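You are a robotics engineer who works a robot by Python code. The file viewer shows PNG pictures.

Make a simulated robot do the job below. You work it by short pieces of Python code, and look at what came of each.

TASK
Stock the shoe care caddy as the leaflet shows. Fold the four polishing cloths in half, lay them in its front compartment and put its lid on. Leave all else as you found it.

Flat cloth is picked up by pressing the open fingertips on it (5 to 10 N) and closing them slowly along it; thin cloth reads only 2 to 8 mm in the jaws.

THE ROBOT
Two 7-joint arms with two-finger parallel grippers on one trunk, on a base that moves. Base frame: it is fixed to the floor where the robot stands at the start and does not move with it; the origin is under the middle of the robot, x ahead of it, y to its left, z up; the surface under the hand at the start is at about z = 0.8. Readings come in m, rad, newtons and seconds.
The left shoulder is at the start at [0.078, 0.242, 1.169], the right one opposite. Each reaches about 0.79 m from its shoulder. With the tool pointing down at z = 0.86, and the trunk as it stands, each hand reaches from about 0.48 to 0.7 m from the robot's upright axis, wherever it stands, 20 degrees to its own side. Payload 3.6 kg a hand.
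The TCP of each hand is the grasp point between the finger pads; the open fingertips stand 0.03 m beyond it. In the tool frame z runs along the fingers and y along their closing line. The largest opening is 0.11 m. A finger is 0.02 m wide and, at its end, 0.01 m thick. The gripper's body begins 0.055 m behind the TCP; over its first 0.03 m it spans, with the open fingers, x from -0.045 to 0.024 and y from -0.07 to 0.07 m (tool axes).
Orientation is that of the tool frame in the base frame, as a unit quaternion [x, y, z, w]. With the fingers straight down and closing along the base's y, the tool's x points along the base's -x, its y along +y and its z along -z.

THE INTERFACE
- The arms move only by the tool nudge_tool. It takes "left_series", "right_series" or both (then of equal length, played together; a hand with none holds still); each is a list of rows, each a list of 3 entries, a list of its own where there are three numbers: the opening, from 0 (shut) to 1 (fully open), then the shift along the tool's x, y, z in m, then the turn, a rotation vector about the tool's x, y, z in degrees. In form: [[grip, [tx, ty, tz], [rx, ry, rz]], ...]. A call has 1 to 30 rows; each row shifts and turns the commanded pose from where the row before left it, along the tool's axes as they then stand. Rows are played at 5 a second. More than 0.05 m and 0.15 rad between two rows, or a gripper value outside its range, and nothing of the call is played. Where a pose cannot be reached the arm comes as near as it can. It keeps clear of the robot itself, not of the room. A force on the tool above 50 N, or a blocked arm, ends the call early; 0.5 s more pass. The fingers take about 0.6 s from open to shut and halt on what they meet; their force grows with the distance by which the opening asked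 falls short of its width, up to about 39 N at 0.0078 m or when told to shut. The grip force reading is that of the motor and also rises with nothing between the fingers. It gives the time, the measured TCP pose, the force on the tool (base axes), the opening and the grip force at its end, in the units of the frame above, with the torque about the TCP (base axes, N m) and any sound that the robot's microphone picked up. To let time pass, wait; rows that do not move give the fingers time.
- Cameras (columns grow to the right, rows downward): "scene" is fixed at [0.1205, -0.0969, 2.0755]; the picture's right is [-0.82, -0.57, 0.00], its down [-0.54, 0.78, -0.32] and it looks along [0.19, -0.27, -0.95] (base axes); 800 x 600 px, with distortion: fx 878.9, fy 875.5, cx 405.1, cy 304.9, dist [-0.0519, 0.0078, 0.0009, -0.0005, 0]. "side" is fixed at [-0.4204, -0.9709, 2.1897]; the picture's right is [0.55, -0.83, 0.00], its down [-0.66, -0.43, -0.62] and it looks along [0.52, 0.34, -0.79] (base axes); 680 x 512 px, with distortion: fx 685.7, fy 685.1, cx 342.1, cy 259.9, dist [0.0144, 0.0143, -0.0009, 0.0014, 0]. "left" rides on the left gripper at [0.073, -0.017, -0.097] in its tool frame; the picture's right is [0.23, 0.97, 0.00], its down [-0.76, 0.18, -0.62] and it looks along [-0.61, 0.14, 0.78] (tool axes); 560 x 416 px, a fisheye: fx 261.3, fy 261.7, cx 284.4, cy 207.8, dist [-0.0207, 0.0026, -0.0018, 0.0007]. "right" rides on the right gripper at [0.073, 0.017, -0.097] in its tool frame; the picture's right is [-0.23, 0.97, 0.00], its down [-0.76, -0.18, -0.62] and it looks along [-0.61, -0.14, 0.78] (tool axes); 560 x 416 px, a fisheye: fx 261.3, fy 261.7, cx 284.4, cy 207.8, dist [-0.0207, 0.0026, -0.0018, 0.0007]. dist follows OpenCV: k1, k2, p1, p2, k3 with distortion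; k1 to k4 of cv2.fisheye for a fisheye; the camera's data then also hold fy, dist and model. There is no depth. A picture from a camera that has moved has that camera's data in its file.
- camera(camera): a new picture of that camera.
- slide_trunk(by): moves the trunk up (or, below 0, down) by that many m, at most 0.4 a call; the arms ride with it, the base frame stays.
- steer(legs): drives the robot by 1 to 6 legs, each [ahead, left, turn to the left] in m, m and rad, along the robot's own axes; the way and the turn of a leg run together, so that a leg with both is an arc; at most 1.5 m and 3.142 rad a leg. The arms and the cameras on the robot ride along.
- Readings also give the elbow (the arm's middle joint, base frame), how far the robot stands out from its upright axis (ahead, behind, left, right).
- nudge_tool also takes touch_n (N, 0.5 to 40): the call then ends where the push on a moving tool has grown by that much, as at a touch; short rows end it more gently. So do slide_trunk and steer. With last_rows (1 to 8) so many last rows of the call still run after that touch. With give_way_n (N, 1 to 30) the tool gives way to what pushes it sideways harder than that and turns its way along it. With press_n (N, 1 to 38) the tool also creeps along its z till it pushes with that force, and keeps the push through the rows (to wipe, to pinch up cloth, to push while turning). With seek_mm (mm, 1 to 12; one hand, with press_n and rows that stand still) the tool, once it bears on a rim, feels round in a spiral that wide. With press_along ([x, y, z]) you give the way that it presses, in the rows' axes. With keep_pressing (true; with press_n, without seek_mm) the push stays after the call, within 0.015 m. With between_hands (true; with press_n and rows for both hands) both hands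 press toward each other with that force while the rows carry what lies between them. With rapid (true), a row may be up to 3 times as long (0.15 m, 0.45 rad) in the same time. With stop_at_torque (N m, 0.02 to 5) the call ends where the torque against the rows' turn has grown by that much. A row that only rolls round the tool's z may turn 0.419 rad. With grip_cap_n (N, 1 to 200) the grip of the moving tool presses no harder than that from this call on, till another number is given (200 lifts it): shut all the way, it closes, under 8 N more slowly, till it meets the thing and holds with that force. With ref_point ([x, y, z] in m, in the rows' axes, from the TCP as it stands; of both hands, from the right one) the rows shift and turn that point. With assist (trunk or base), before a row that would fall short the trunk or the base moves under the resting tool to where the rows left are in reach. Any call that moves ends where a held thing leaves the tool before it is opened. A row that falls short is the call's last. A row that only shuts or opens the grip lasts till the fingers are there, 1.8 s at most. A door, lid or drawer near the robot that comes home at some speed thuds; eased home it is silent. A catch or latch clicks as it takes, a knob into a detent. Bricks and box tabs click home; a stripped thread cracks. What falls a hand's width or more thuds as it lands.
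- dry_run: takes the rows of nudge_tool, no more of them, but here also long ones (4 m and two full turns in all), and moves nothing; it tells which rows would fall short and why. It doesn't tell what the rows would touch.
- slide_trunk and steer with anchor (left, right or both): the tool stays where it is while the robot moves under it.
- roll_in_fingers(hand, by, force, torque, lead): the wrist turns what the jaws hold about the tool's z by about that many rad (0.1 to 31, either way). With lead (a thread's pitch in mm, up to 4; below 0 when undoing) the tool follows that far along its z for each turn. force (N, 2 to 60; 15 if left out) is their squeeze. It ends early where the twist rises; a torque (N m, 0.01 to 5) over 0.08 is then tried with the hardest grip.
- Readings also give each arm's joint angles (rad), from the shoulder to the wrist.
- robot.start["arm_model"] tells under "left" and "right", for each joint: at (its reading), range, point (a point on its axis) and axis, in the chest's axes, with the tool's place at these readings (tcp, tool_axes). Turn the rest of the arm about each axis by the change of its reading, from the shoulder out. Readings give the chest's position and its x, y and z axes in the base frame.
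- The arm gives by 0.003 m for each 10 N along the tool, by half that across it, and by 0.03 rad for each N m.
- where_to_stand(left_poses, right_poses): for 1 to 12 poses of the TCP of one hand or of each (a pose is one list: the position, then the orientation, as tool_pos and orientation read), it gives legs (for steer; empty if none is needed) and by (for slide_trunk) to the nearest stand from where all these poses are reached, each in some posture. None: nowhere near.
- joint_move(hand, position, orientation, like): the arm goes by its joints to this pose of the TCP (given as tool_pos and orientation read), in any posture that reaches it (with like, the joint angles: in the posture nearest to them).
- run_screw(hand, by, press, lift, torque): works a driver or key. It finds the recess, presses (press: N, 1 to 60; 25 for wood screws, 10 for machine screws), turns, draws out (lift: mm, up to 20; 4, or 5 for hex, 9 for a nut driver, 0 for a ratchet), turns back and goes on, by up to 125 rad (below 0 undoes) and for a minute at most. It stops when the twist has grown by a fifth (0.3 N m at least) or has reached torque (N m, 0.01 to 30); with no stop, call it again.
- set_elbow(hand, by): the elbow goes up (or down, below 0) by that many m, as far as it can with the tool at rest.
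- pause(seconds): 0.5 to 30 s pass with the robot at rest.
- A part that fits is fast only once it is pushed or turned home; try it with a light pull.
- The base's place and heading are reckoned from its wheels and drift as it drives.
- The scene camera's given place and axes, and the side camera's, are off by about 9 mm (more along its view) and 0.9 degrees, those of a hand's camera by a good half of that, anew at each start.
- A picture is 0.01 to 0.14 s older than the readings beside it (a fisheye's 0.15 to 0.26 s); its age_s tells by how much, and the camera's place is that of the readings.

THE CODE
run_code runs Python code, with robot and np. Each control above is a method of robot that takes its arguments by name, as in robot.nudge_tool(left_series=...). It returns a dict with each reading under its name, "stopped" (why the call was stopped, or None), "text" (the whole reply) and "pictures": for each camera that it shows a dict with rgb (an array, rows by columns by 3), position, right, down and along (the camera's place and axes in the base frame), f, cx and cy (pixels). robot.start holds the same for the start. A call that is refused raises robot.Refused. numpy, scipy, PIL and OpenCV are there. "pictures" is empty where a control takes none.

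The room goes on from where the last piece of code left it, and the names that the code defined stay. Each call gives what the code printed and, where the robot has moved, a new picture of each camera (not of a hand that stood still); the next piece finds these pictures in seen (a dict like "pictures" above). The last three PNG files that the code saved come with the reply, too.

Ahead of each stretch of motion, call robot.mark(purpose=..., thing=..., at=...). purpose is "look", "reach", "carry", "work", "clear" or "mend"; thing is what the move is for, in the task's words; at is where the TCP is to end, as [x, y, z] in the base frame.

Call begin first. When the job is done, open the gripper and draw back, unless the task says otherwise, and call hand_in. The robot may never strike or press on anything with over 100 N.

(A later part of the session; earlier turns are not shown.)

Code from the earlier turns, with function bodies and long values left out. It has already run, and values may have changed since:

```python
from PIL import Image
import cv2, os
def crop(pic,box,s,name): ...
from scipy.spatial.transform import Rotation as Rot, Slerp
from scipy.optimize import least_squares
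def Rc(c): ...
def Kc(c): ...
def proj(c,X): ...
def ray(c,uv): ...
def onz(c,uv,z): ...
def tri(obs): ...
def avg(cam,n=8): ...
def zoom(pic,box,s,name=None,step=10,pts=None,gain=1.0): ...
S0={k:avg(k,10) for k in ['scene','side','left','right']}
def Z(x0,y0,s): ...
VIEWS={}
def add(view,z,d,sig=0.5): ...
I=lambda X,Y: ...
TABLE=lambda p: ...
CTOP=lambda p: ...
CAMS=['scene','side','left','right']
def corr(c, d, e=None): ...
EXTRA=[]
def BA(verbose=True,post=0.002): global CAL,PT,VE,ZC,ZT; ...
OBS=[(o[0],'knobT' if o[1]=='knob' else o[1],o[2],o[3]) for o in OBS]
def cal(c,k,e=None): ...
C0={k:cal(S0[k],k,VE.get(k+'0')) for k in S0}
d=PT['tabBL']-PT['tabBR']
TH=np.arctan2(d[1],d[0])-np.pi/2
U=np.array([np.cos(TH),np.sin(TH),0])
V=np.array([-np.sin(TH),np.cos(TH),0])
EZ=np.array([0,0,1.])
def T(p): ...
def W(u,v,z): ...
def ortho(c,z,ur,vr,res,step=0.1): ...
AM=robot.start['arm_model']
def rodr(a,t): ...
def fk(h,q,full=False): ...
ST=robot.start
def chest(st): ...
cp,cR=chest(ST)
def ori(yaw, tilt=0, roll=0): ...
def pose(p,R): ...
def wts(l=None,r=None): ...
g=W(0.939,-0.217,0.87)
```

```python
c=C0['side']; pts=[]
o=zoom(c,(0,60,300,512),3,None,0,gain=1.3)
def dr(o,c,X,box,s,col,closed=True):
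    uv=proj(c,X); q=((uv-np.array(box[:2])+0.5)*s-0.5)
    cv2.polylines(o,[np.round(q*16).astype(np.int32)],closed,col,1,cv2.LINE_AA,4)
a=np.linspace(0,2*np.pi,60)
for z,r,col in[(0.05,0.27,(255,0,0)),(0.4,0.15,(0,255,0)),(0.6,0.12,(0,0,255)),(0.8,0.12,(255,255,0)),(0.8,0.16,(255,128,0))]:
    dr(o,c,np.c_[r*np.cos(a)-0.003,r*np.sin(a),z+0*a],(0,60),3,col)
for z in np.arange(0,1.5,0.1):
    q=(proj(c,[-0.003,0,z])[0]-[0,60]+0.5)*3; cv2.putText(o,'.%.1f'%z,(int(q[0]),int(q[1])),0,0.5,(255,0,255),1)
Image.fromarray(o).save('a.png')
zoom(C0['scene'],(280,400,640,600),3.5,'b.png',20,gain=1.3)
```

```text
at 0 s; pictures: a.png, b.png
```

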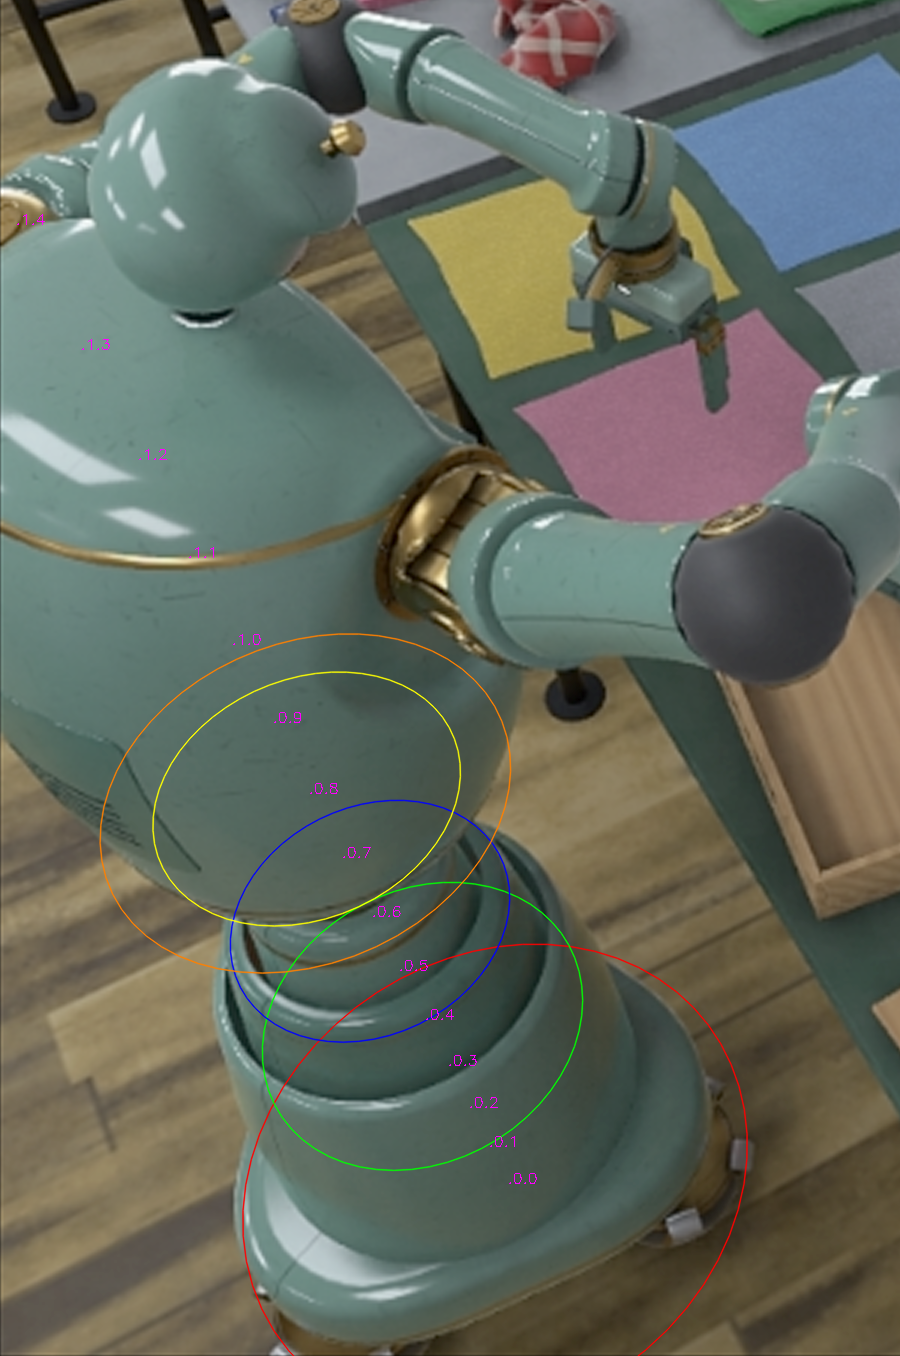

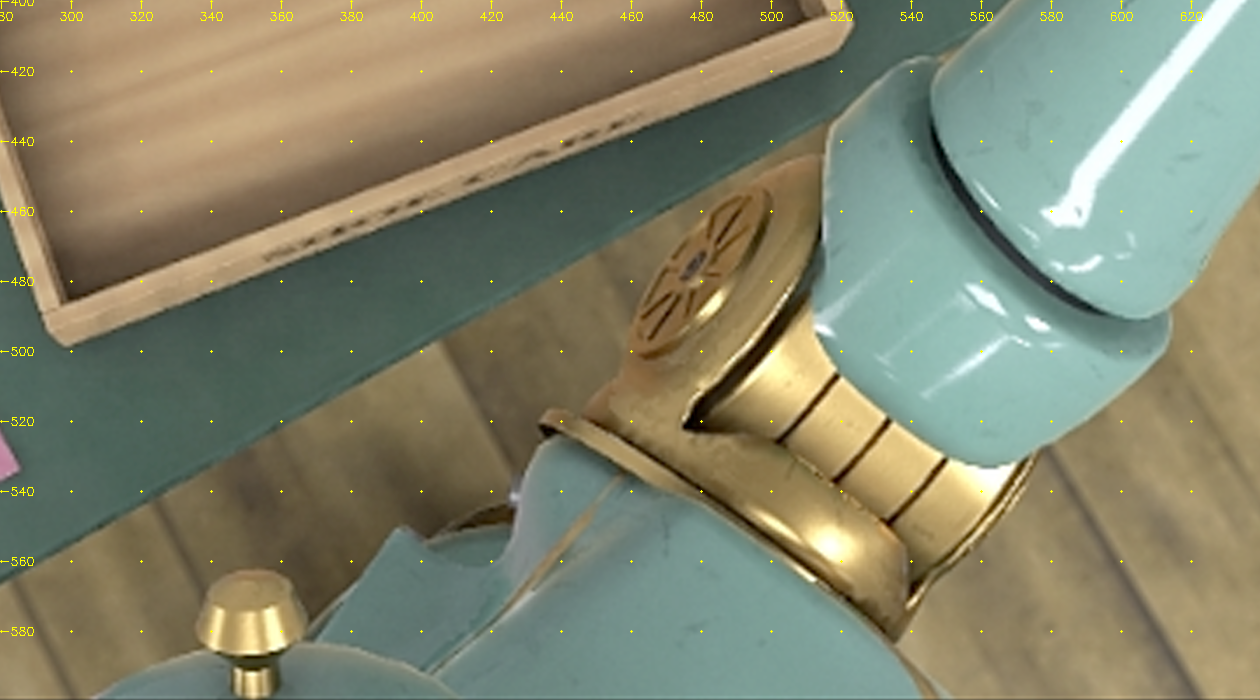

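```python
from scipy.ndimage import map_coordinates, gaussian_filter
def prep(c,sig=0.6):
    if '_f' not in c: c['_f']=gaussian_filter(c['rgb'].astype(float),(sig,sig,0))
    return c['_f']
def samp(im,uv):
    return np.stack([map_coordinates(im[...,k],[uv[...,1],uv[...,0]],order=1,mode='nearest') for k in range(3)],-1)
def edges(c,uv,n,rng=3,pol=0):
    im=prep(c); ts=np.arange(-rng-1,rng+1.01,0.25)
    S=samp(im,uv[:,None,:]+ts[None,:,None]*n[:,None,:])
    D=S[:,4:]-S[:,:-4]; t=ts[2:-2]
    g=np.linalg.norm(D,axis=2)/np.sqrt(3) if pol==0 else pol*D.mean(2)
    gw=g*np.exp(-0.5*(t/(rng*1.3))**2)
    i=np.clip(gw.argmax(1),1,len(t)-2); k=np.arange(len(uv))
    # centroid about the peak
    w=np.clip(g-0.6*g[k,i][:,None],0,None)*(np.abs(t[None]-t[i][:,None])<1.6)
    tt=(w*t).sum(1)/np.maximum(w.sum(1),1e-9)
    H,Wd=im.shape[:2]; ok=(uv[:,0]>2)&(uv[:,0]<Wd-3)&(uv[:,1]>2)&(uv[:,1]<H-3)&(np.abs(tt)<rng)
    return uv+tt[:,None]*n,g[k,i]*ok
def circ(p,r,n=40,a0=0,a1=2*np.pi,ax=None):
    a=np.linspace(a0,a1,n,endpoint=False)+(a1-a0)/n/2
    return np.array(p)+r*np.c_[np.cos(a),np.sin(a),0*a], np.c_[np.cos(a),np.sin(a),0*a], np.c_[-np.sin(a),np.cos(a),0*a]
def nrm(c,X,Tn,N):
    uv=proj(c,X); t=proj(c,X+1e-4*Tn)-uv; n=np.c_[t[:,1],-t[:,0]]; n/=np.linalg.norm(n,axis=1)[:,None]+1e-12
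    s=np.sign(((proj(c,X+1e-4*N)-uv)*n).sum(1)); return uv,n*s[:,None]
def holeedge(c,p,r,rng=3):
    X,N,Tn=circ(p,r); uv,n=nrm(c,X,Tn,N); e,g=edges(c,uv,n,rng,1); return e,g,n
HN=['PROOF','FOAM','FRESH','MESH','WHITE','GLUE','OIL','RED','BLACK']
HR=dict(zip(HN,[.0255,.023,.02,.019,.015,.0135,.0165,.012,.012]))
def fithole(c,p,r,z,it=3):
    p=np.array(p,float)
    for k in range(it):
        e,g,n=holeedge(c,p,r,3 if k==0 else 2); ok=g>8
        Q=np.array([onz(c,x,z) for x in e[ok]])
        s=least_squares(lambda x:np.hypot(Q[:,0]-x[0],Q[:,1]-x[1])-x[2],[p[0],p[1],r],loss='soft_l1',f_scale=0.0003)
        p[:2]=s.x[:2]; r=s.x[2]
    return p,r,np.median(np.abs(s.fun)),ok.sum()
for v,hs in dict(scene=['PROOF','FOAM','FRESH','WHITE','GLUE','OIL'],side=['PROOF','FOAM','FRESH','MESH','RED','BLACK'],right=HN[1:],left=['PROOF','FOAM','WHITE','GLUE','OIL']).items():
    for h in hs:
        p,r,e,n=fithole(C0[v],PT['h'+h],HR[h],ZC); print(v,h,T(p),'dia %.4f'%(2*r),'%.4f'%e,n)
```

```text
scene PROOF [ 0.6086 -0.0619  0.8509] dia 0.0527 0.0001 40
scene FOAM [ 0.5969 -0.1415  0.8509] dia 0.0467 0.0001 40
scene FRESH [ 0.5853 -0.2212  0.8509] dia 0.0408 0.0001 40
scene WHITE [ 0.5517 -0.0404  0.8509] dia 0.0307 0.0001 40
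scene GLUE [ 0.5434 -0.0981  0.8509] dia 0.0277 0.0001 40
scene OIL [ 0.5326 -0.1717  0.8509] dia 0.0336 0.0001 40
side PROOF [ 0.6084 -0.0618  0.8509] dia 0.0519 0.0001 40
side FOAM [ 0.5969 -0.1413  0.8509] dia 0.0460 0.0002 40
side FRESH [ 0.5852 -0.221   0.8509] dia 0.0400 0.0002 40
side MESH [ 0.5738 -0.3006  0.8509] dia 0.0357 0.0002 40
side RED [ 0.5213 -0.249   0.8509] dia 0.0238 0.0002 40
side BLACK [ 0.5128 -0.3086  0.8509] dia 0.0239 0.0001 40
right FOAM [ 0.5974 -0.1415  0.8509] dia 0.0461 0.0002 40
right FRESH [ 0.5859 -0.2212  0.8509] dia 0.0402 0.0001 40
right MESH [ 0.5745 -0.3008  0.8509] dia 0.0361 0.0001 38
right WHITE [ 0.552  -0.0401  0.8509] dia 0.0300 0.0001 40
right GLUE [ 0.5437 -0.0978  0.8509] dia 0.0274 0.0001 40
right OIL [ 0.5329 -0.1716  0.8509] dia 0.0333 0.0001 40
right RED [ 0.5218 -0.2493  0.8509] dia 0.0243 0.0001 40
right BLACK [ 0.5132 -0.3092  0.8509] dia 0.0245 0.0001 40
left PROOF [ 0.6091 -0.0627  0.8509] dia 0.0525 0.0002 40
left FOAM [ 0.598  -0.1425  0.8509] dia 0.0465 0.0002 40
left WHITE [ 0.5522 -0.0413  0.8509] dia 0.0305 0.0000 40
left GLUE [ 0.5441 -0.0992  0.8509] dia 0.0277 0.0001 40
left OIL [ 0.5338 -0.1728  0.8509] dia 0.0332 0.0002 34
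at 0 s; pictures: none, as the robot has not moved
```

```python
def cylpts(cpos,base,axis,r,h0,h1,parts,n=10):
    # contour points of a cylinder piece seen from cpos: X, outward N, tangent T
    d=cpos-base; e1=d-axis*(d@axis); D=np.linalg.norm(e1); e1/=D; e2=np.cross(axis,e1)
    al=np.arccos(min(r/D,1)); X=[];N=[];Tn=[]
    if 's' in parts:
        for sg in(-1,1):
            nn=np.cos(al)*e1+sg*np.sin(al)*e2
            for h in np.linspace(h0+.003,h1-.003,n): X.append(base+r*nn+h*axis);N.append(nn);Tn.append(axis)
    for ch,h,a0,a1 in(('b',h0,-al*.85,al*.85),('t',h1,al*1.1,2*np.pi-al*1.1),('n',h1,-al*.8,al*.8)):
        if ch in parts:
            for a in np.linspace(a0,a1,n):
                nn=np.cos(a)*e1+np.sin(a)*e2; X.append(base+r*nn+h*axis); N.append(nn); Tn.append(np.cross(axis,nn))
    return np.array(X),np.array(N),np.array(Tn)
def botpts(cpos,base,axis,dm,brush=False):
    rb,hb,rc,ht=dm
    if brush: a=[cylpts(cpos,base,axis,rb,0,hb-0.025,'sb'),cylpts(cpos,base,axis,rc,hb,ht,'st',8)]
    else: a=[cylpts(cpos,base,axis,rb,0,hb,'sb',12),cylpts(cpos,base,axis,rc,hb,ht,'sbt',8)]
    return [np.vstack([q[i] for q in a]) for i in range(3)]
def fitmodel(model,x0,cams,prior=None,rngs=(3,2,1.5,1.5),gmin=5,mask=None,ret=False):
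    x=np.array(x0,float); x0=x.copy()
    for rng in rngs:
        ms=[]
        for c in cams:
            X,N,Tn=model(x,c)[:3]; uv,n=nrm(c,X,Tn,N); e,g=edges(c,uv,n,rng); ok=g>gmin
            if mask is not None: ok&=mask(c,X,uv)
            ms.append((e,n,ok))
        def f(x):
            r=[(((proj(c,model(x,c)[0])-e)*n).sum(1))[ok]/0.25 for c,(e,n,ok) in zip(cams,ms)]
            if prior is not None: r.append((x-x0)/np.array(prior))
            return np.concatenate(r)
        s=least_squares(f,x,loss='cauchy',f_scale=1.5,x_scale=0.001); x=s.x
    cov=np.linalg.pinv(s.jac.T@s.jac)
    return x,np.sqrt(np.diag(cov)),np.median(np.abs(s.fun))*0.25
DM=dict(PROOF=[.023,.128,.018,.153],FOAM=[.020,.113,.016,.138],FRESH=[.017,.098,.0135,.123],MESH=[.015,.085,.011,.108],WHITE=[.012,.07,.0095,.092],OIL=[.0135,.055,.0105,.076],RED=[.009,.095,.014,.114],BLACK=[.009,.092,.014,.11],GLUE=[.0105,.06,.007,.082])
PT['tOIL']=W(.8535,-.7165,.87); PT['tGLUE']=W(.9388,-.2166,.878)
POS={}; tiles=[]
for b,cs in dict(PROOF=['scene','side'],FOAM=['scene','side','right'],FRESH=['scene','side'],MESH=['scene','side'],WHITE=['scene','side','right'],OIL=['scene','side'],RED=['scene','side'],BLACK=['scene','side']).items():
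    br=b in('RED','BLACK')
    mod=lambda x,c:botpts(c['position'],x[:3],EZ,x[3:7],br)
    x,sd,e=fitmodel(mod,[*PT['t'+b][:2],ZT,*DM[b]],[C0[k] for k in cs],[.003,.003,.002,.003,.01,.003,.01])
    print(b,T(x[:3]),'dm',x[3:],'top',round(x[2]+x[6],4),'sd',sd,round(e,2)); POS[b]=x[:3]; DM[b]=x[3:]
    col=[]
    for k in cs[:2]:
        c=C0[k]; m=proj(c,x[:3]+[0,0,.06])[0]; col.append(zoom(c,(m[0]-28,m[1]-42,m[0]+28,m[1]+42),6,None,0,proj(c,mod(x,c)[0]),1.3)[:500,:330])
    tiles.append(np.vstack(col))
Image.fromarray(np.hstack(tiles[:4])).save('a.png');Image.fromarray(np.hstack(tiles[4:])).save('b.png')
```

```text
PROOF [ 0.7366 -0.0793  0.7969] dm [0.0254 0.1269 0.0201 0.1512] top 0.948 sd [0.0001 0.0001 0.0005 0.0001 0.0006 0.0001 0.0006] 0.15
FOAM [ 0.5415 -0.5692  0.7966] dm [0.0221 0.113  0.0177 0.1377] top 0.9344 sd [0.0001 0.0001 0.0003 0.0001 0.0003 0.0001 0.0004] 0.16
FRESH [ 0.7109 -0.5982  0.7967] dm [0.0194 0.0968 0.0154 0.1213] top 0.918 sd [0.0001 0.0001 0.0005 0.0001 0.0006 0.0001 0.0006] 0.12
MESH [ 0.7635 -0.6638  0.7962] dm [0.0172 0.0825 0.013  0.1087] top 0.9049 sd [0.0001 0.0001 0.0005 0.0001 0.0006 0.0001 0.0007] 0.11
WHITE [ 0.6134 -0.5294  0.7961] dm [0.0143 0.0681 0.0106 0.0928] top 0.8889 sd [0.0001 0.0001 0.0003 0.0001 0.0003 0.0001 0.0004] 0.11
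OIL [ 0.8525 -0.7157  0.7937] dm [0.0139 0.0558 0.0127 0.0788] top 0.8725 sd [0.0001 0.0001 0.0004 0.0002 0.0006 0.0001 0.0008] 0.18
RED [ 0.5365 -0.701   0.797 ] dm [0.0111 0.095  0.0142 0.1138] top 0.9108 sd [0.0001 0.0001 0.0004 0.0001 0.01   0.0001 0.0006] 0.17
BLACK [0.8442 0.0068 0.7946] dm [0.0102 0.092  0.0155 0.1139] top 0.9085 sd [0.0002 0.0001 0.0005 0.0001 0.01   0.0001 0.0006] 0.19
at 0 s; pictures: a.png, b.png
```

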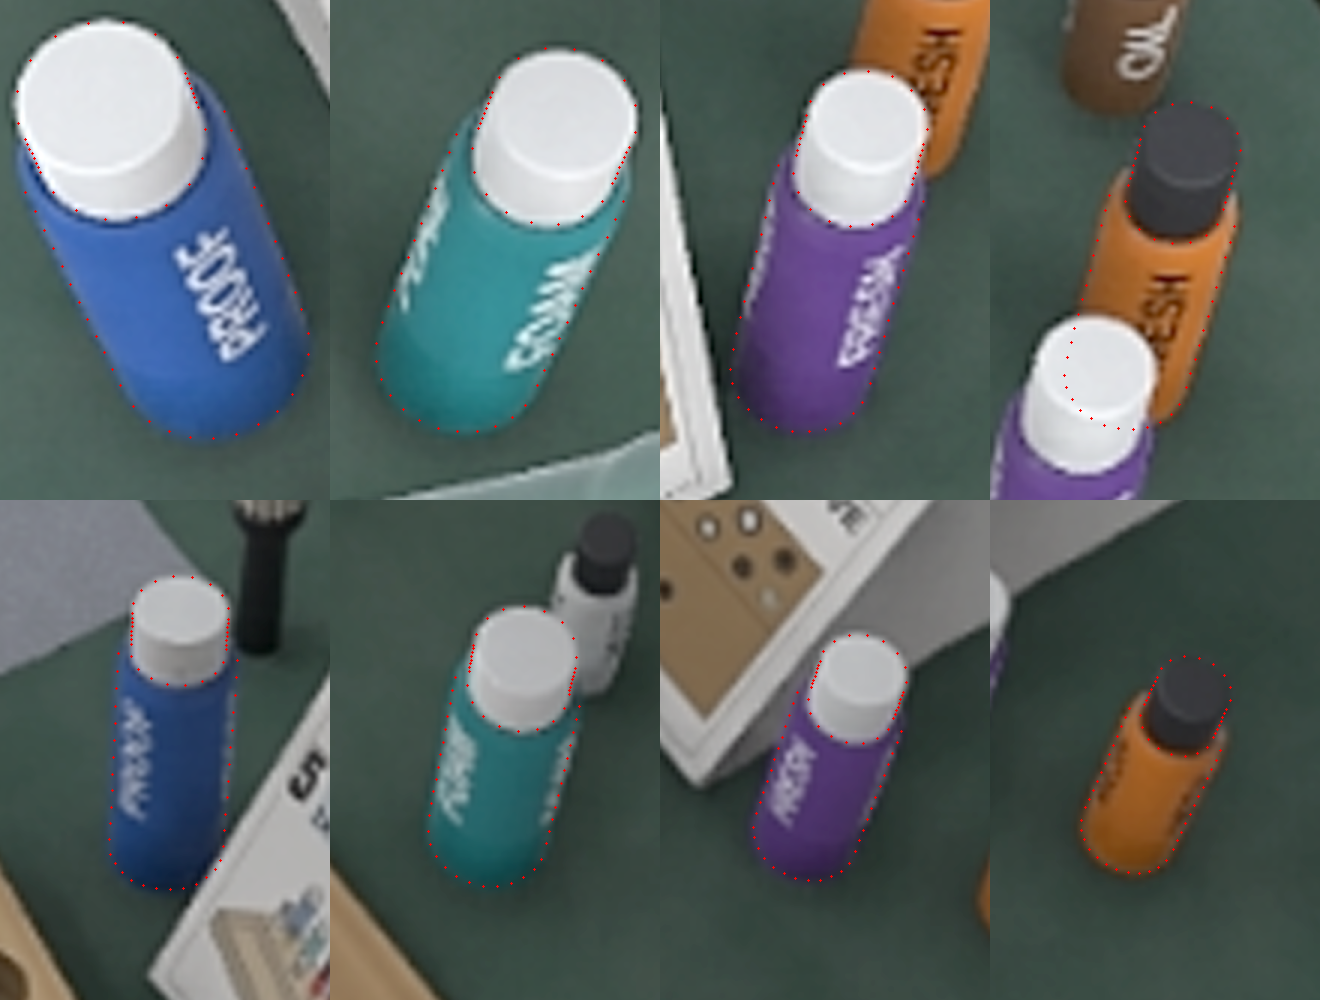

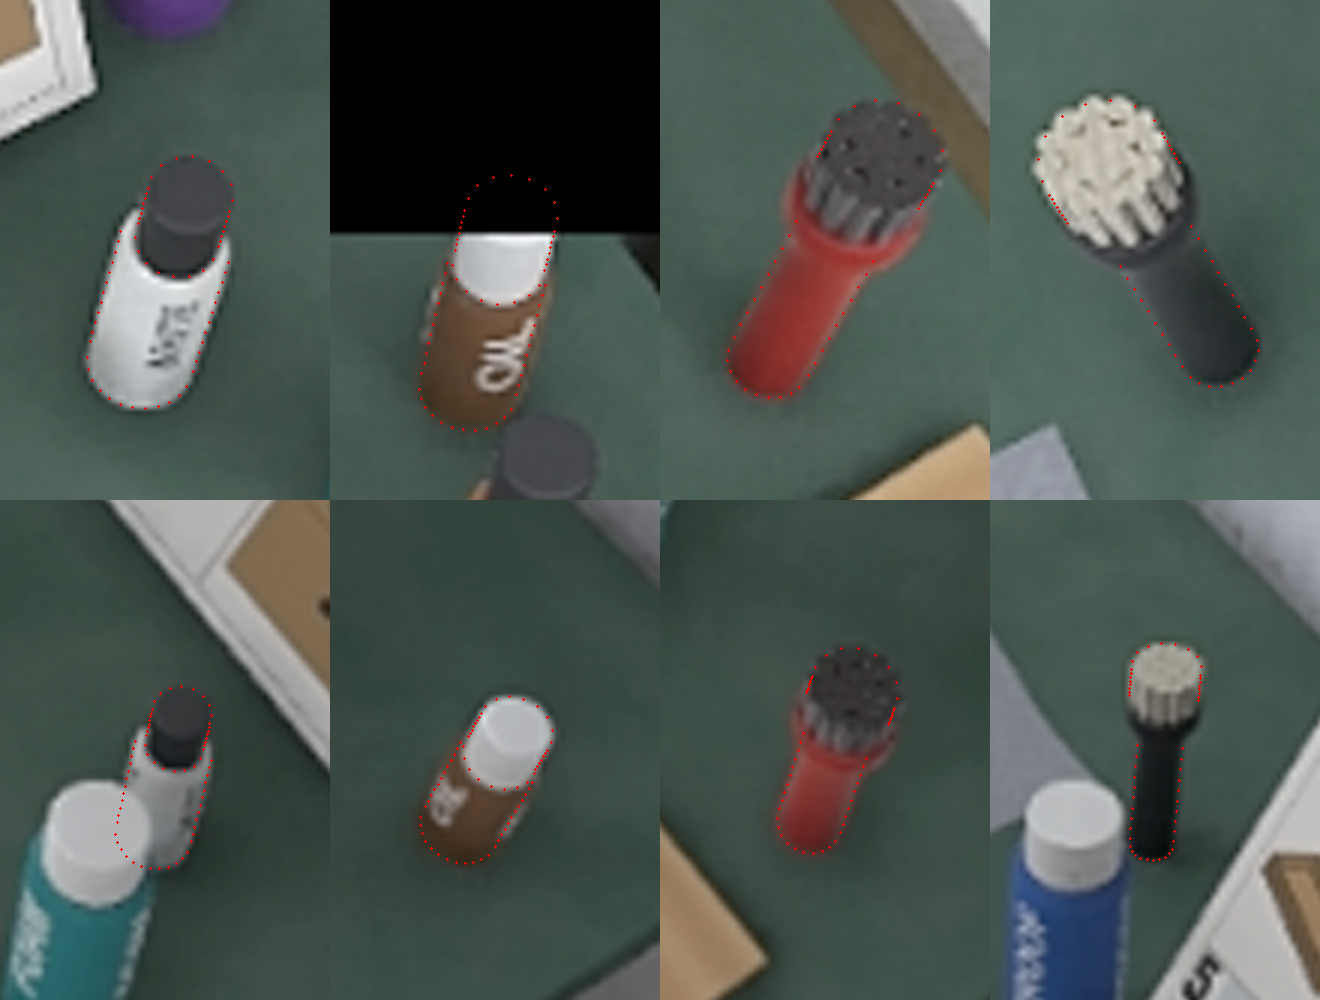

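```python
ZT=0.7963
for b,r in dict(PROOF=.025,FOAM=.022,FRESH=.019,MESH=.017,WHITE=.014,OIL=.0155,GLUE=.0125,RED=.011,BLACK=.011).items():
    DM[b]=np.array(DM[b],float); DM[b][0]=r; HR[b]=r+0.001
DM['OIL'][1:]=[.0515,.0122,.0762]
POS['OIL']=W(.8533,-.7163,ZT); POS['GLUE']=W(.9388,-.2166,ZT)
for b in POS: POS[b][2]=ZT
HOLE={h:W(*x,ZC) for h,x in dict(PROOF=(.6085,-.0618),FOAM=(.5969,-.1414),FRESH=(.5853,-.2211),MESH=(.5738,-.3006),WHITE=(.5516,-.0403),GLUE=(.5433,-.0980),OIL=(.5325,-.1717),RED=(.5213,-.2491),BLACK=(.5127,-.3089)).items()}
# hole depth
for h in['PROOF','FOAM','FRESH','OIL','WHITE','GLUE']:
    c=C0['scene']; d=HOLE[h]-c['position']; a=np.arctan2(d[1],d[0])
    def mod(x,c):
        X,N,Tn=circ(HOLE[h]-[0,0,x[0]],HR[h],14,a-.7,a+.7); return X,N,Tn
    print(h,fitmodel(mod,[0.027],[c],rngs=(2.5,2,1.5),gmin=2))
def upd(o):
    global ST; ST=o; return o
def cur(h): return np.array(ST[h+'_tool_pos'],float),Rot.from_quat(ST[h+'_orientation']).as_matrix()
def rv(R): return Rot.from_matrix(R).as_rotvec()
def path(p0,R0,g0,wps,blend=0.05):
    # wps: list of (p,R,grip m); None keeps. dense path with rounded corners
    P_=[p0];R_=[R0];G_=[g0]
    for p,R,g in wps: P_.append(P_[-1] if p is None else np.array(p,float));R_.append(R);G_.append(g)
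    n=len(P_)-1; L=np.array([max(np.linalg.norm(P_[i+1]-P_[i]),1e-4) for i in range(n)]); s=np.r_[0,np.cumsum(L)]
    if R_[-1] is None: R_[-1]=[r for r in R_ if r is not None][-1]
    if G_[-1] is None: G_[-1]=[g for g in G_ if g is not None][-1]
    ss=np.linspace(0,s[-1],400); Pd=np.stack([np.interp(ss,s,np.array(P_)[:,k]) for k in range(3)],1)
    bl=np.broadcast_to(blend,(max(n-1,1),))
    for i in range(1,n):
        a=min(bl[i-1],L[i-1]*(.5 if i>1 else .8)); b=min(bl[i-1],L[i]*(.5 if i<n-1 else .8))
        if a<1e-4 or b<1e-4: continue
        A=P_[i]+(P_[i-1]-P_[i])*a/L[i-1]; B=P_[i]+(P_[i+1]-P_[i])*b/L[i]; m=(ss>s[i]-a)&(ss<s[i]+b); t=((ss[m]-s[i]+a)/(a+b))[:,None]
        Pd[m]=(1-t)**2*A+2*t*(1-t)*P_[i]+t*t*B
    ki=[i for i in range(n+1) if R_[i] is not None]; Rd=Slerp(s[ki],Rot.from_matrix([R_[i] for i in ki]))(np.clip(ss,0,s[-1]))
    gi=[i for i in range(n+1) if G_[i] is not None]; Gd=np.interp(ss,s[gi],[G_[i] for i in gi])
    return Pd,Rd,Gd
def cost(pth,v,w): 
    Pd,Rd,Gd=pth; return np.maximum(np.linalg.norm(np.diff(Pd,axis=0),axis=1)/v,(Rd[:-1].inv()*Rd[1:]).magnitude()/w)+1e-9
def timing(tot,n=None):
    for m in ([n] if n else range(1,200)):
        k=np.arange(m); w=np.minimum(1,np.minimum((k+1)/2.5,(m-k)/3.))
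        if w.sum()>=tot or n: return np.cumsum(w)/w.sum()
def sample(pth,c,fr):
    Pd,Rd,Gd=pth; cs=np.r_[0,np.cumsum(c)]; idx=np.interp(fr*cs[-1],cs,np.arange(len(cs)))
    P2=np.stack([np.interp(idx,np.arange(len(cs)),Pd[:,k]) for k in range(3)],1)
    return list(zip(P2,Slerp(np.arange(len(cs)),Rd)(np.clip(idx,0,len(cs)-1)).as_matrix(),np.interp(idx,np.arange(len(cs)),Gd)))
def torows(p,R,ps):
    rows=[]
    for q,Q,g in ps:
        rows.append([float(np.clip(g/0.11,0,1)),[float(x) for x in R.T@(q-p)],[float(x) for x in np.degrees(rv(R.T@Q))]]); p,R=q,Q
    return rows
GR={'left':0.11,'right':0.11}
def plan(v=0.045,w=0.135,blend=0.05,n=None,start=None,**hw):
    st={h:(start[h] if start and h in start else (*cur(h),GR[h])) for h in hw}
    pt={h:path(*st[h],hw[h],blend) for h in hw}; cs={h:cost(pt[h],v,w) for h in hw}
    fr=timing(max(c.sum() for c in cs.values()),n)
    return {h:sample(pt[h],cs[h],fr) for h in hw}
def rowsof(pl): return {h+'_series':torows(*cur(h),pl[h]) for h in pl}
def dry(pl): print(robot.dry_run(**rowsof(pl))['text'])
def show(o=None,hs=('left','right')):
    o=o or ST
    print('t',o['clock'],'stopped:',o['stopped'])
    for l in o['text'].split('\n'):
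        if not any(l.startswith(k) for k in('left_','right_','clock','trunk travel','robot x','stands out','chest')): print('  |',l)
    for h in hs: print(' ',h,'T',T(o[h+'_tool_pos']),'F',o[h+'_ft_force'],'Tq',o[h+'_ft_torque'],'w',o[h+'_gripper_width'],'gf',o[h+'_gripper_force'],'elb',T(o[h+'_elbow']).round(3),'q',o[h+'_joint angles'])
def run(pl,quiet=False,**kw):
    rs=rowsof(pl); n=len(next(iter(rs.values())))
    for i in range(0,n,30):
        o=upd(robot.nudge_tool(**{k:r[i:i+30] for k,r in rs.items()},**kw))
        if o['stopped']: break
    for h in pl: GR[h]=pl[h][-1][2]
    if not quiet:
        show(o,list(pl))
        for h in pl: print('  err',h,T(cur(h)[0]-pl[h][-1][0]),np.degrees(rv(cur(h)[1]@pl[h][-1][1].T)).round(2))
    return o
def mark(purpose,thing,at): robot.mark(purpose=purpose,thing=thing,at=[float(x) for x in at])
def grasp_pose(base,hc,R,zc=0.005): return base+EZ*hc-R[:,2]*zc
Rg=ori(-20,25); pg=grasp_pose(POS['PROOF'],DM['PROOF'][1]-0.015,Rg); pre=pg-Rg[:,2]*0.085
print(T(pg),T(pre))
pl=plan(right=[(pre+[0,0,0.02]-0.03*U,None,None),(pre,Rg,0.074)]); print(len(pl['right'])); dry(pl)
dry(plan(right=[(pre,Rg,0.074),(pg,Rg,None),(pg+[0,0,0.08],None,None),(grasp_pose(HOLE['PROOF'],0.13,Rg),None,None),(grasp_pose(HOLE['PROOF'],0.08,Rg),None,None)]))
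```

```text
PROOF (array([0.0245]), array([0.0004]), np.float64(0.13703300629689574))
FOAM (array([0.0239]), array([0.0004]), np.float64(0.16021878845088453))
FRESH (array([0.0252]), array([0.0004]), np.float64(0.1589258150742697))
OIL (array([0.0252]), array([0.0004]), np.float64(0.09116734256425775))
WHITE (array([0.0256]), array([0.0004]), np.float64(0.05681743373527817))
GLUE (array([0.0264]), array([0.0004]), np.float64(0.06134433509851148))
[ 0.7346 -0.0785  0.9127] [ 0.7008 -0.0662  0.9898]
10
every row is in reach
every row is in reach
at 0 s; pictures: scene, side
```

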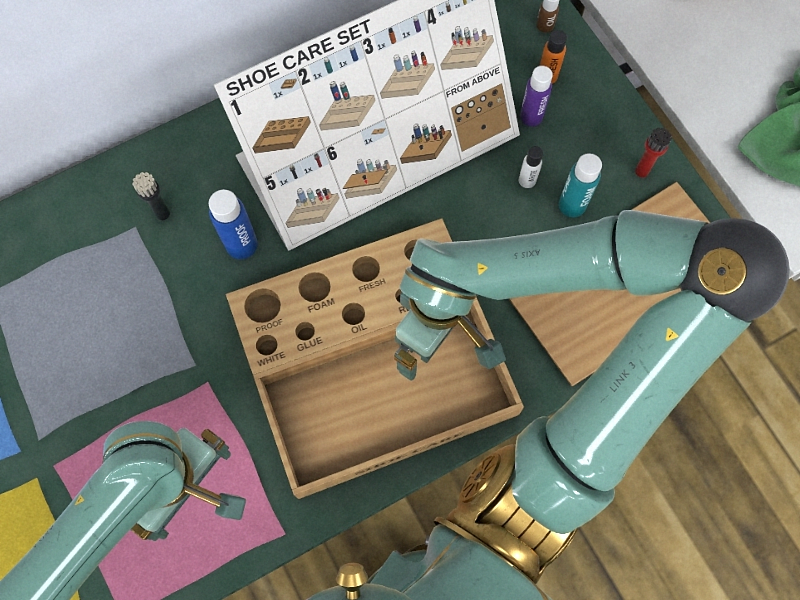

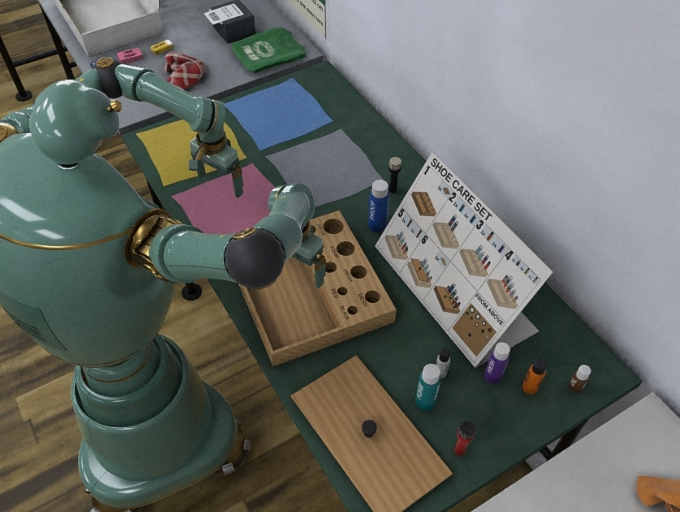

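```python
mark('reach','PROOF bottle',pg)
o=run(plan(right=[(pre+[0,0,0.025]-0.04*U,None,None),(pre,Rg,0.074)]))
def shot(h,n=4):
    robot.camera(camera=h)
    return avg(h,n)
raw=shot('right'); c=cal(raw,'right')
def findbot(c,b,p0,rngs=(8,4,2,1.5),free=False,pz=.003):
    br=b in('RED','BLACK'); mod=lambda x,c:botpts(c['position'],x[:3],EZ,x[3:7],br)
    x,sd,e=fitmodel(mod,[*p0,*DM[b]],[c],[.01,.01,pz,1e-5]+([.002,.001,.002] if free else [.0003,.0002,.0003]),rngs)
    return x,sd,e,proj(c,mod(x,c)[0])
x,sd,e,uv=findbot(c,'PROOF',POS['PROOF'],free=True); print(T(x[:3]),T(POS['PROOF']),x[3:],sd,e)
zoom(c,(100,0,480,300),3.5,'a.png',20,uv,1.3)
```

```text
t 3.6 stopped: None
  | right joints allow a turn about the tool's z of: [5.061, -1.047]
  right T [ 0.7007 -0.0662  0.9899] F [-0.2, -0.1, 0.2] Tq [0.03, -0.02, 0.02] w 0.0731 gf 0.0 elb [ 0.458 -0.242  1.286] q [-0.859, 2.51, 0.646, 1.52, -1.871, 1.206, -1.894]
  err right [-0.0002  0.0001  0.0001] [-0.01  0.   -0.08]
[ 0.7345 -0.0766  0.8003] [ 0.7366 -0.0793  0.7963] [0.025  0.1284 0.0198 0.153 ] [0.0003 0.0005 0.0012 0.     0.0008 0.0001 0.0009] 0.29680822486034725
at 4 s; pictures: scene, right, side, a.png
```

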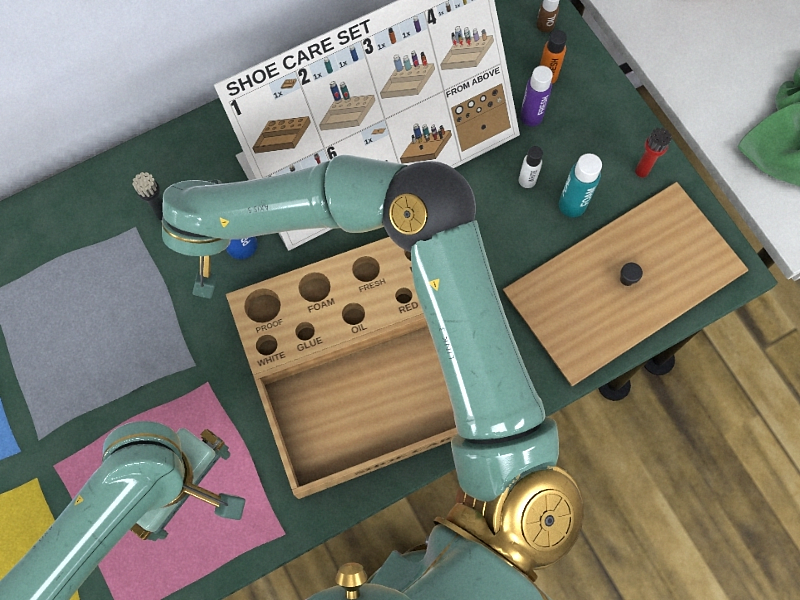

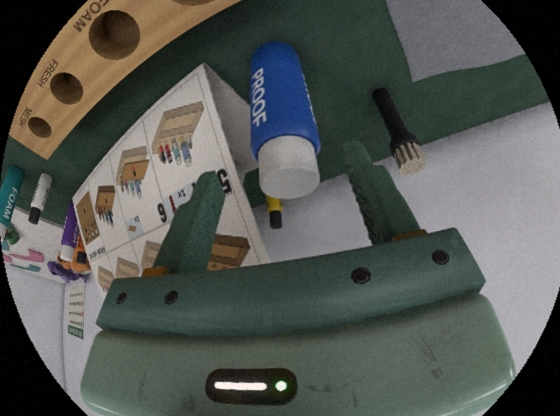

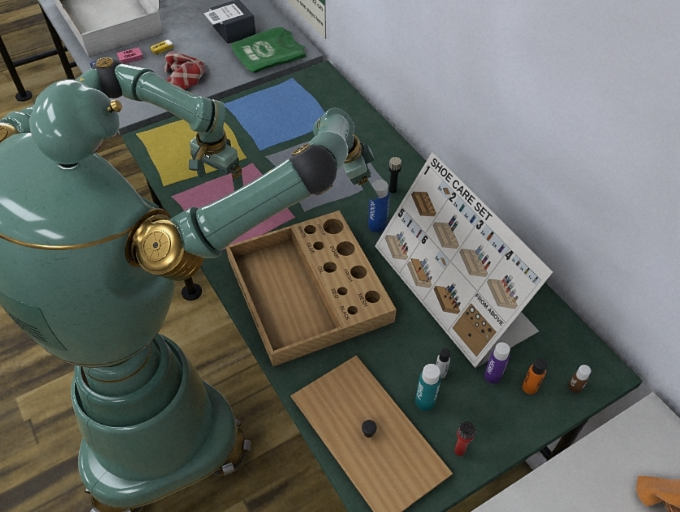

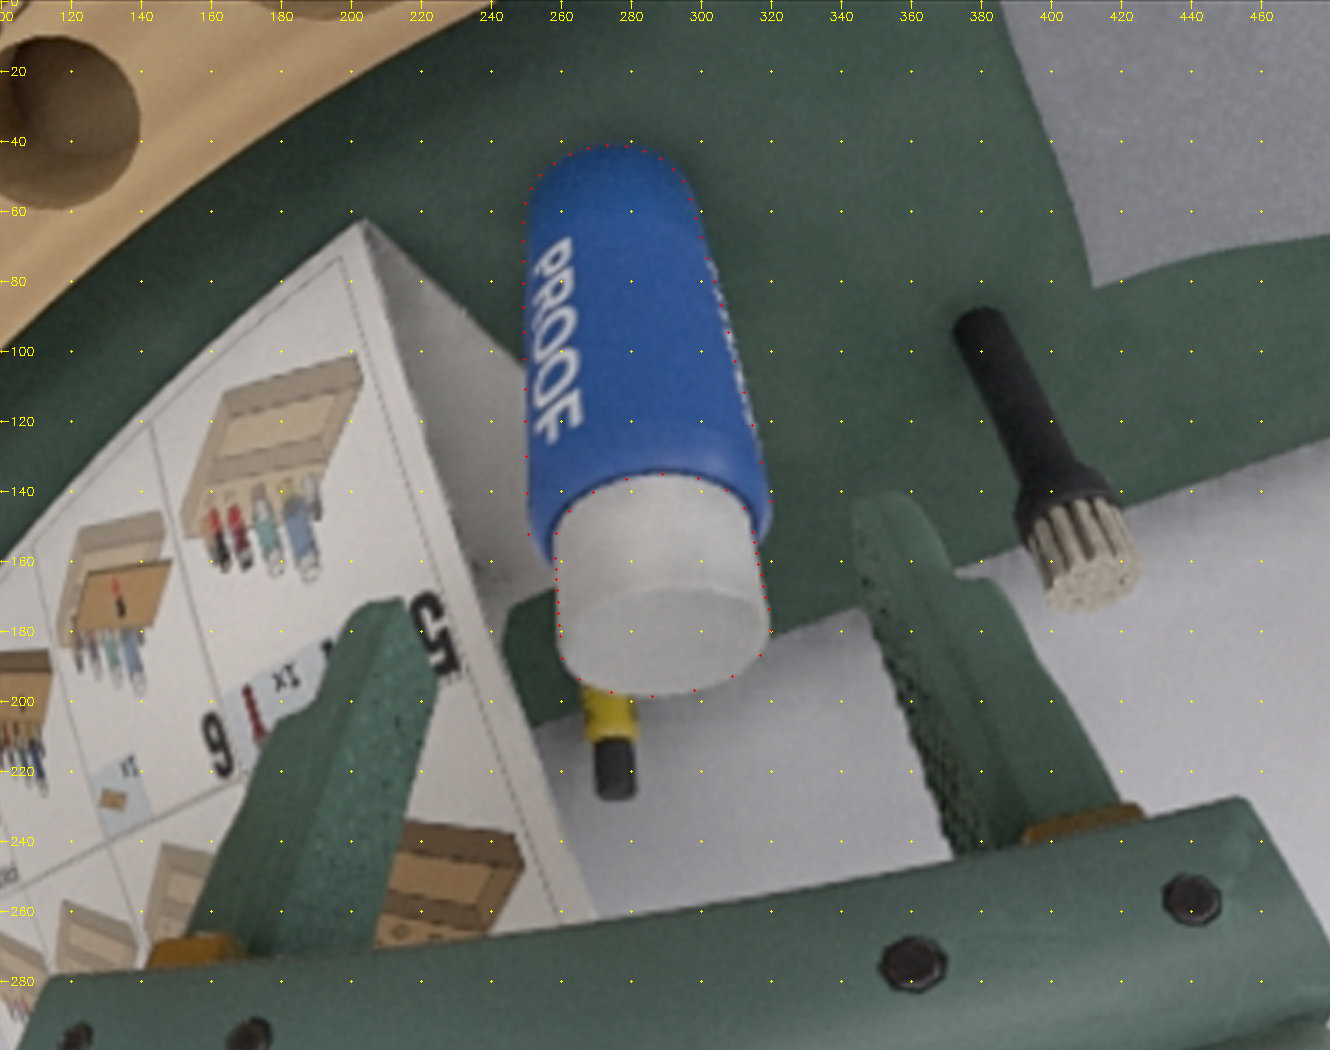

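```python
def tool2w(st,h,X): return np.array(st[h+'_tool_pos'])+np.atleast_2d(X)@Rot.from_quat(st[h+'_orientation']).as_matrix().T
tl=[]
for st,cc,h in[(robot.start,cal(S0['right'],'right'),'right'),(ST,c,'right'),(robot.start,cal(S0['left'],'left'),'left')]:
    w=st[h+'_gripper_width']; row=[]
    for sg in(-1,1):
        X=[(x,sg*(w/2+dy),z) for x in(-.01,.01) for dy in(0,.01) for z in(0.03,0.02,0.01,0,-0.02,-.04)]
        uv=proj(cc,tool2w(st,h,X)); m=uv[0]
        row.append(zoom(cc,(m[0]-40,m[1]-36,m[0]+40,m[1]+20),8,None,10,uv,1.8)[:440,:632])
    tl.append(np.hstack(row))
Image.fromarray(np.vstack(tl)).save('a.png')
```

```text
at 4 s; pictures: a.png
```

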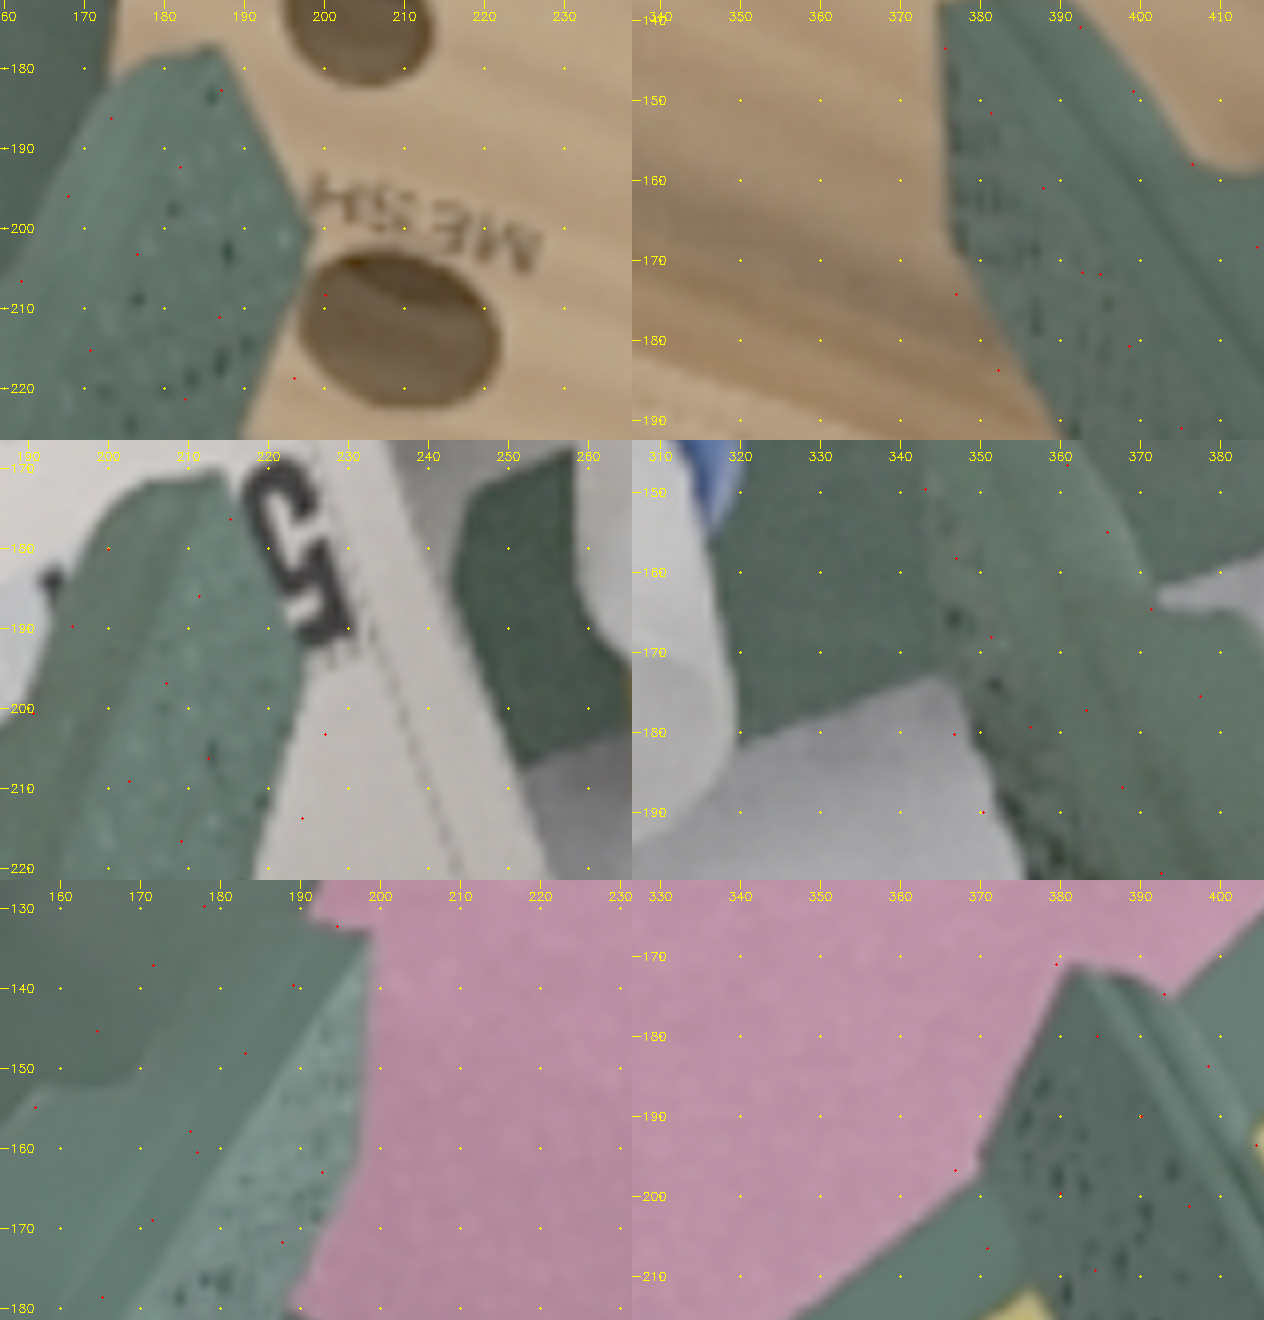

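```python
FOBS=[]
def addfing(st,h,rawc,d):
    w=st[h+'_gripper_width']
    for (sx,sy),uv in d.items(): FOBS.append((st,h,rawc,sx,sy,w,np.array(uv,float)))
addfing(robot.start,'right',S0['right'],{(1,-1):(186.8,176.8),(-1,-1):(198.8,201.3),(1,1):(374.4,137.8),(-1,1):(376.2,168)})
addfing(ST,'right',raw,{(1,-1):(214.5,170),(-1,-1):(224.5,196.5),(1,1):(343,144),(-1,1):(345.5,173)})
addfing(robot.start,'left',S0['left'],{(1,-1):(199.3,132.5),(-1,-1):(197,162),(1,1):(381,170.8),(-1,1):(369.3,198)})
def fres(pt,x,cal_,ve):
    return np.concatenate([(proj(corr(rc,cal_[h]),tool2w(st,h,[sx*.0093,sy*w/2,.03]))[0]-uv)/0.7 for st,h,rc,sx,sy,w,uv in FOBS])
EXTRA=[fres]
# replace hand-picked hole centres by fitted ones
OBS=[o for o in OBS if o[1][0]!='h']
def addholes(view,cc,hs,sig=0.2):
    for h in hs:
        p,r,e,n=fithole(cc,HOLE[h],HR[h],ZC,4)
        if abs(r-HR[h])<0.0012 and e<0.0004: OBS.append((view,'h'+h,proj(cc,p)[0],sig))
        else: print('skip',view,h,r,e,n)
S1={k:avg(k,6) for k in('scene','side')}
addholes('scene0',cal(S1['scene'],'scene'),['PROOF','FOAM','FRESH','WHITE','GLUE','OIL','RED'])
addholes('side0',cal(S1['side'],'side'),HN)
addholes('right0',C0['right'],HN[1:],.3); addholes('left0',C0['left'],['PROOF','FOAM','WHITE','GLUE'],.3)
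VIEWS['right1']=(raw,'right'); addholes('right1',c,['FOAM','FRESH','MESH'],.3)
add('right1',Z(100,0,3.5),dict(lfBL=(364,219),grBR=(1093,288),tPROOF=(665,641),tBLACK=(1094,574),tGLUE=(616,794)),0.8)
add('left0',Z(0,0,4),dict(tGLUE=(75,1022)),0.8)
add('right1',I,dict(cBR=(46.5,160)),1)
zoom(cal(S1['scene'],'scene'),(490,170,790,410),4,'a.png',20,None,1.2)
BA(post=0.0025)
for p in['hPROOF','hMESH','tPROOF','tBLACK','tGLUE','tFOAM','knobT']: print(p,T(PT[p]))
print(fres(None,None,CAL,None).reshape(-1,2).round(1).T*.7)
```

```text
cost 40.815710465437334 ZT 0.7997602599161592 ZC 0.85509851595646
scene [0.1215 0.1374 1.0356] [0.0013 0.0023 0.0112]
side [0.1963 0.1    0.3759] [-0.0007 -0.0011 -0.0049]
left [ 0.3167 -0.5367  0.0657] [-0.0047  0.0038 -0.0038]
right [-0.1309 -0.3359  0.0473] [0.0008 0.0004 0.001 ]
{'left0': array([0.0025, 0.0003, 0.0024]), 'right0': array([-0.0016,  0.0001, -0.0004]), 'right1': array([-0.0002, -0.0006, -0.0014])}
  res scene0 pkFR [-0.1 -1.8]
hPROOF [ 0.6096 -0.0613  0.8551]
hMESH [ 0.5758 -0.2989  0.855 ]
tPROOF [ 0.737  -0.0785  0.9538]
tBLACK [0.8458 0.0084 0.911 ]
tGLUE [ 0.9121 -0.1977  0.8934]
tFOAM [ 0.5443 -0.5666  0.9387]
knobT [ 0.3953 -0.5679  0.8402]
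[[-0.42 -0.42  0.35 -0.07  0.07  0.98 -0.63  0.28 -0.28 -0.07  0.14  0.07]
 [ 0.28  0.07  0.35 -0.91  0.63 -0.35  0.07 -0.07  0.56 -0.56  1.54 -2.1 ]]
at 4 s; pictures: a.png
```

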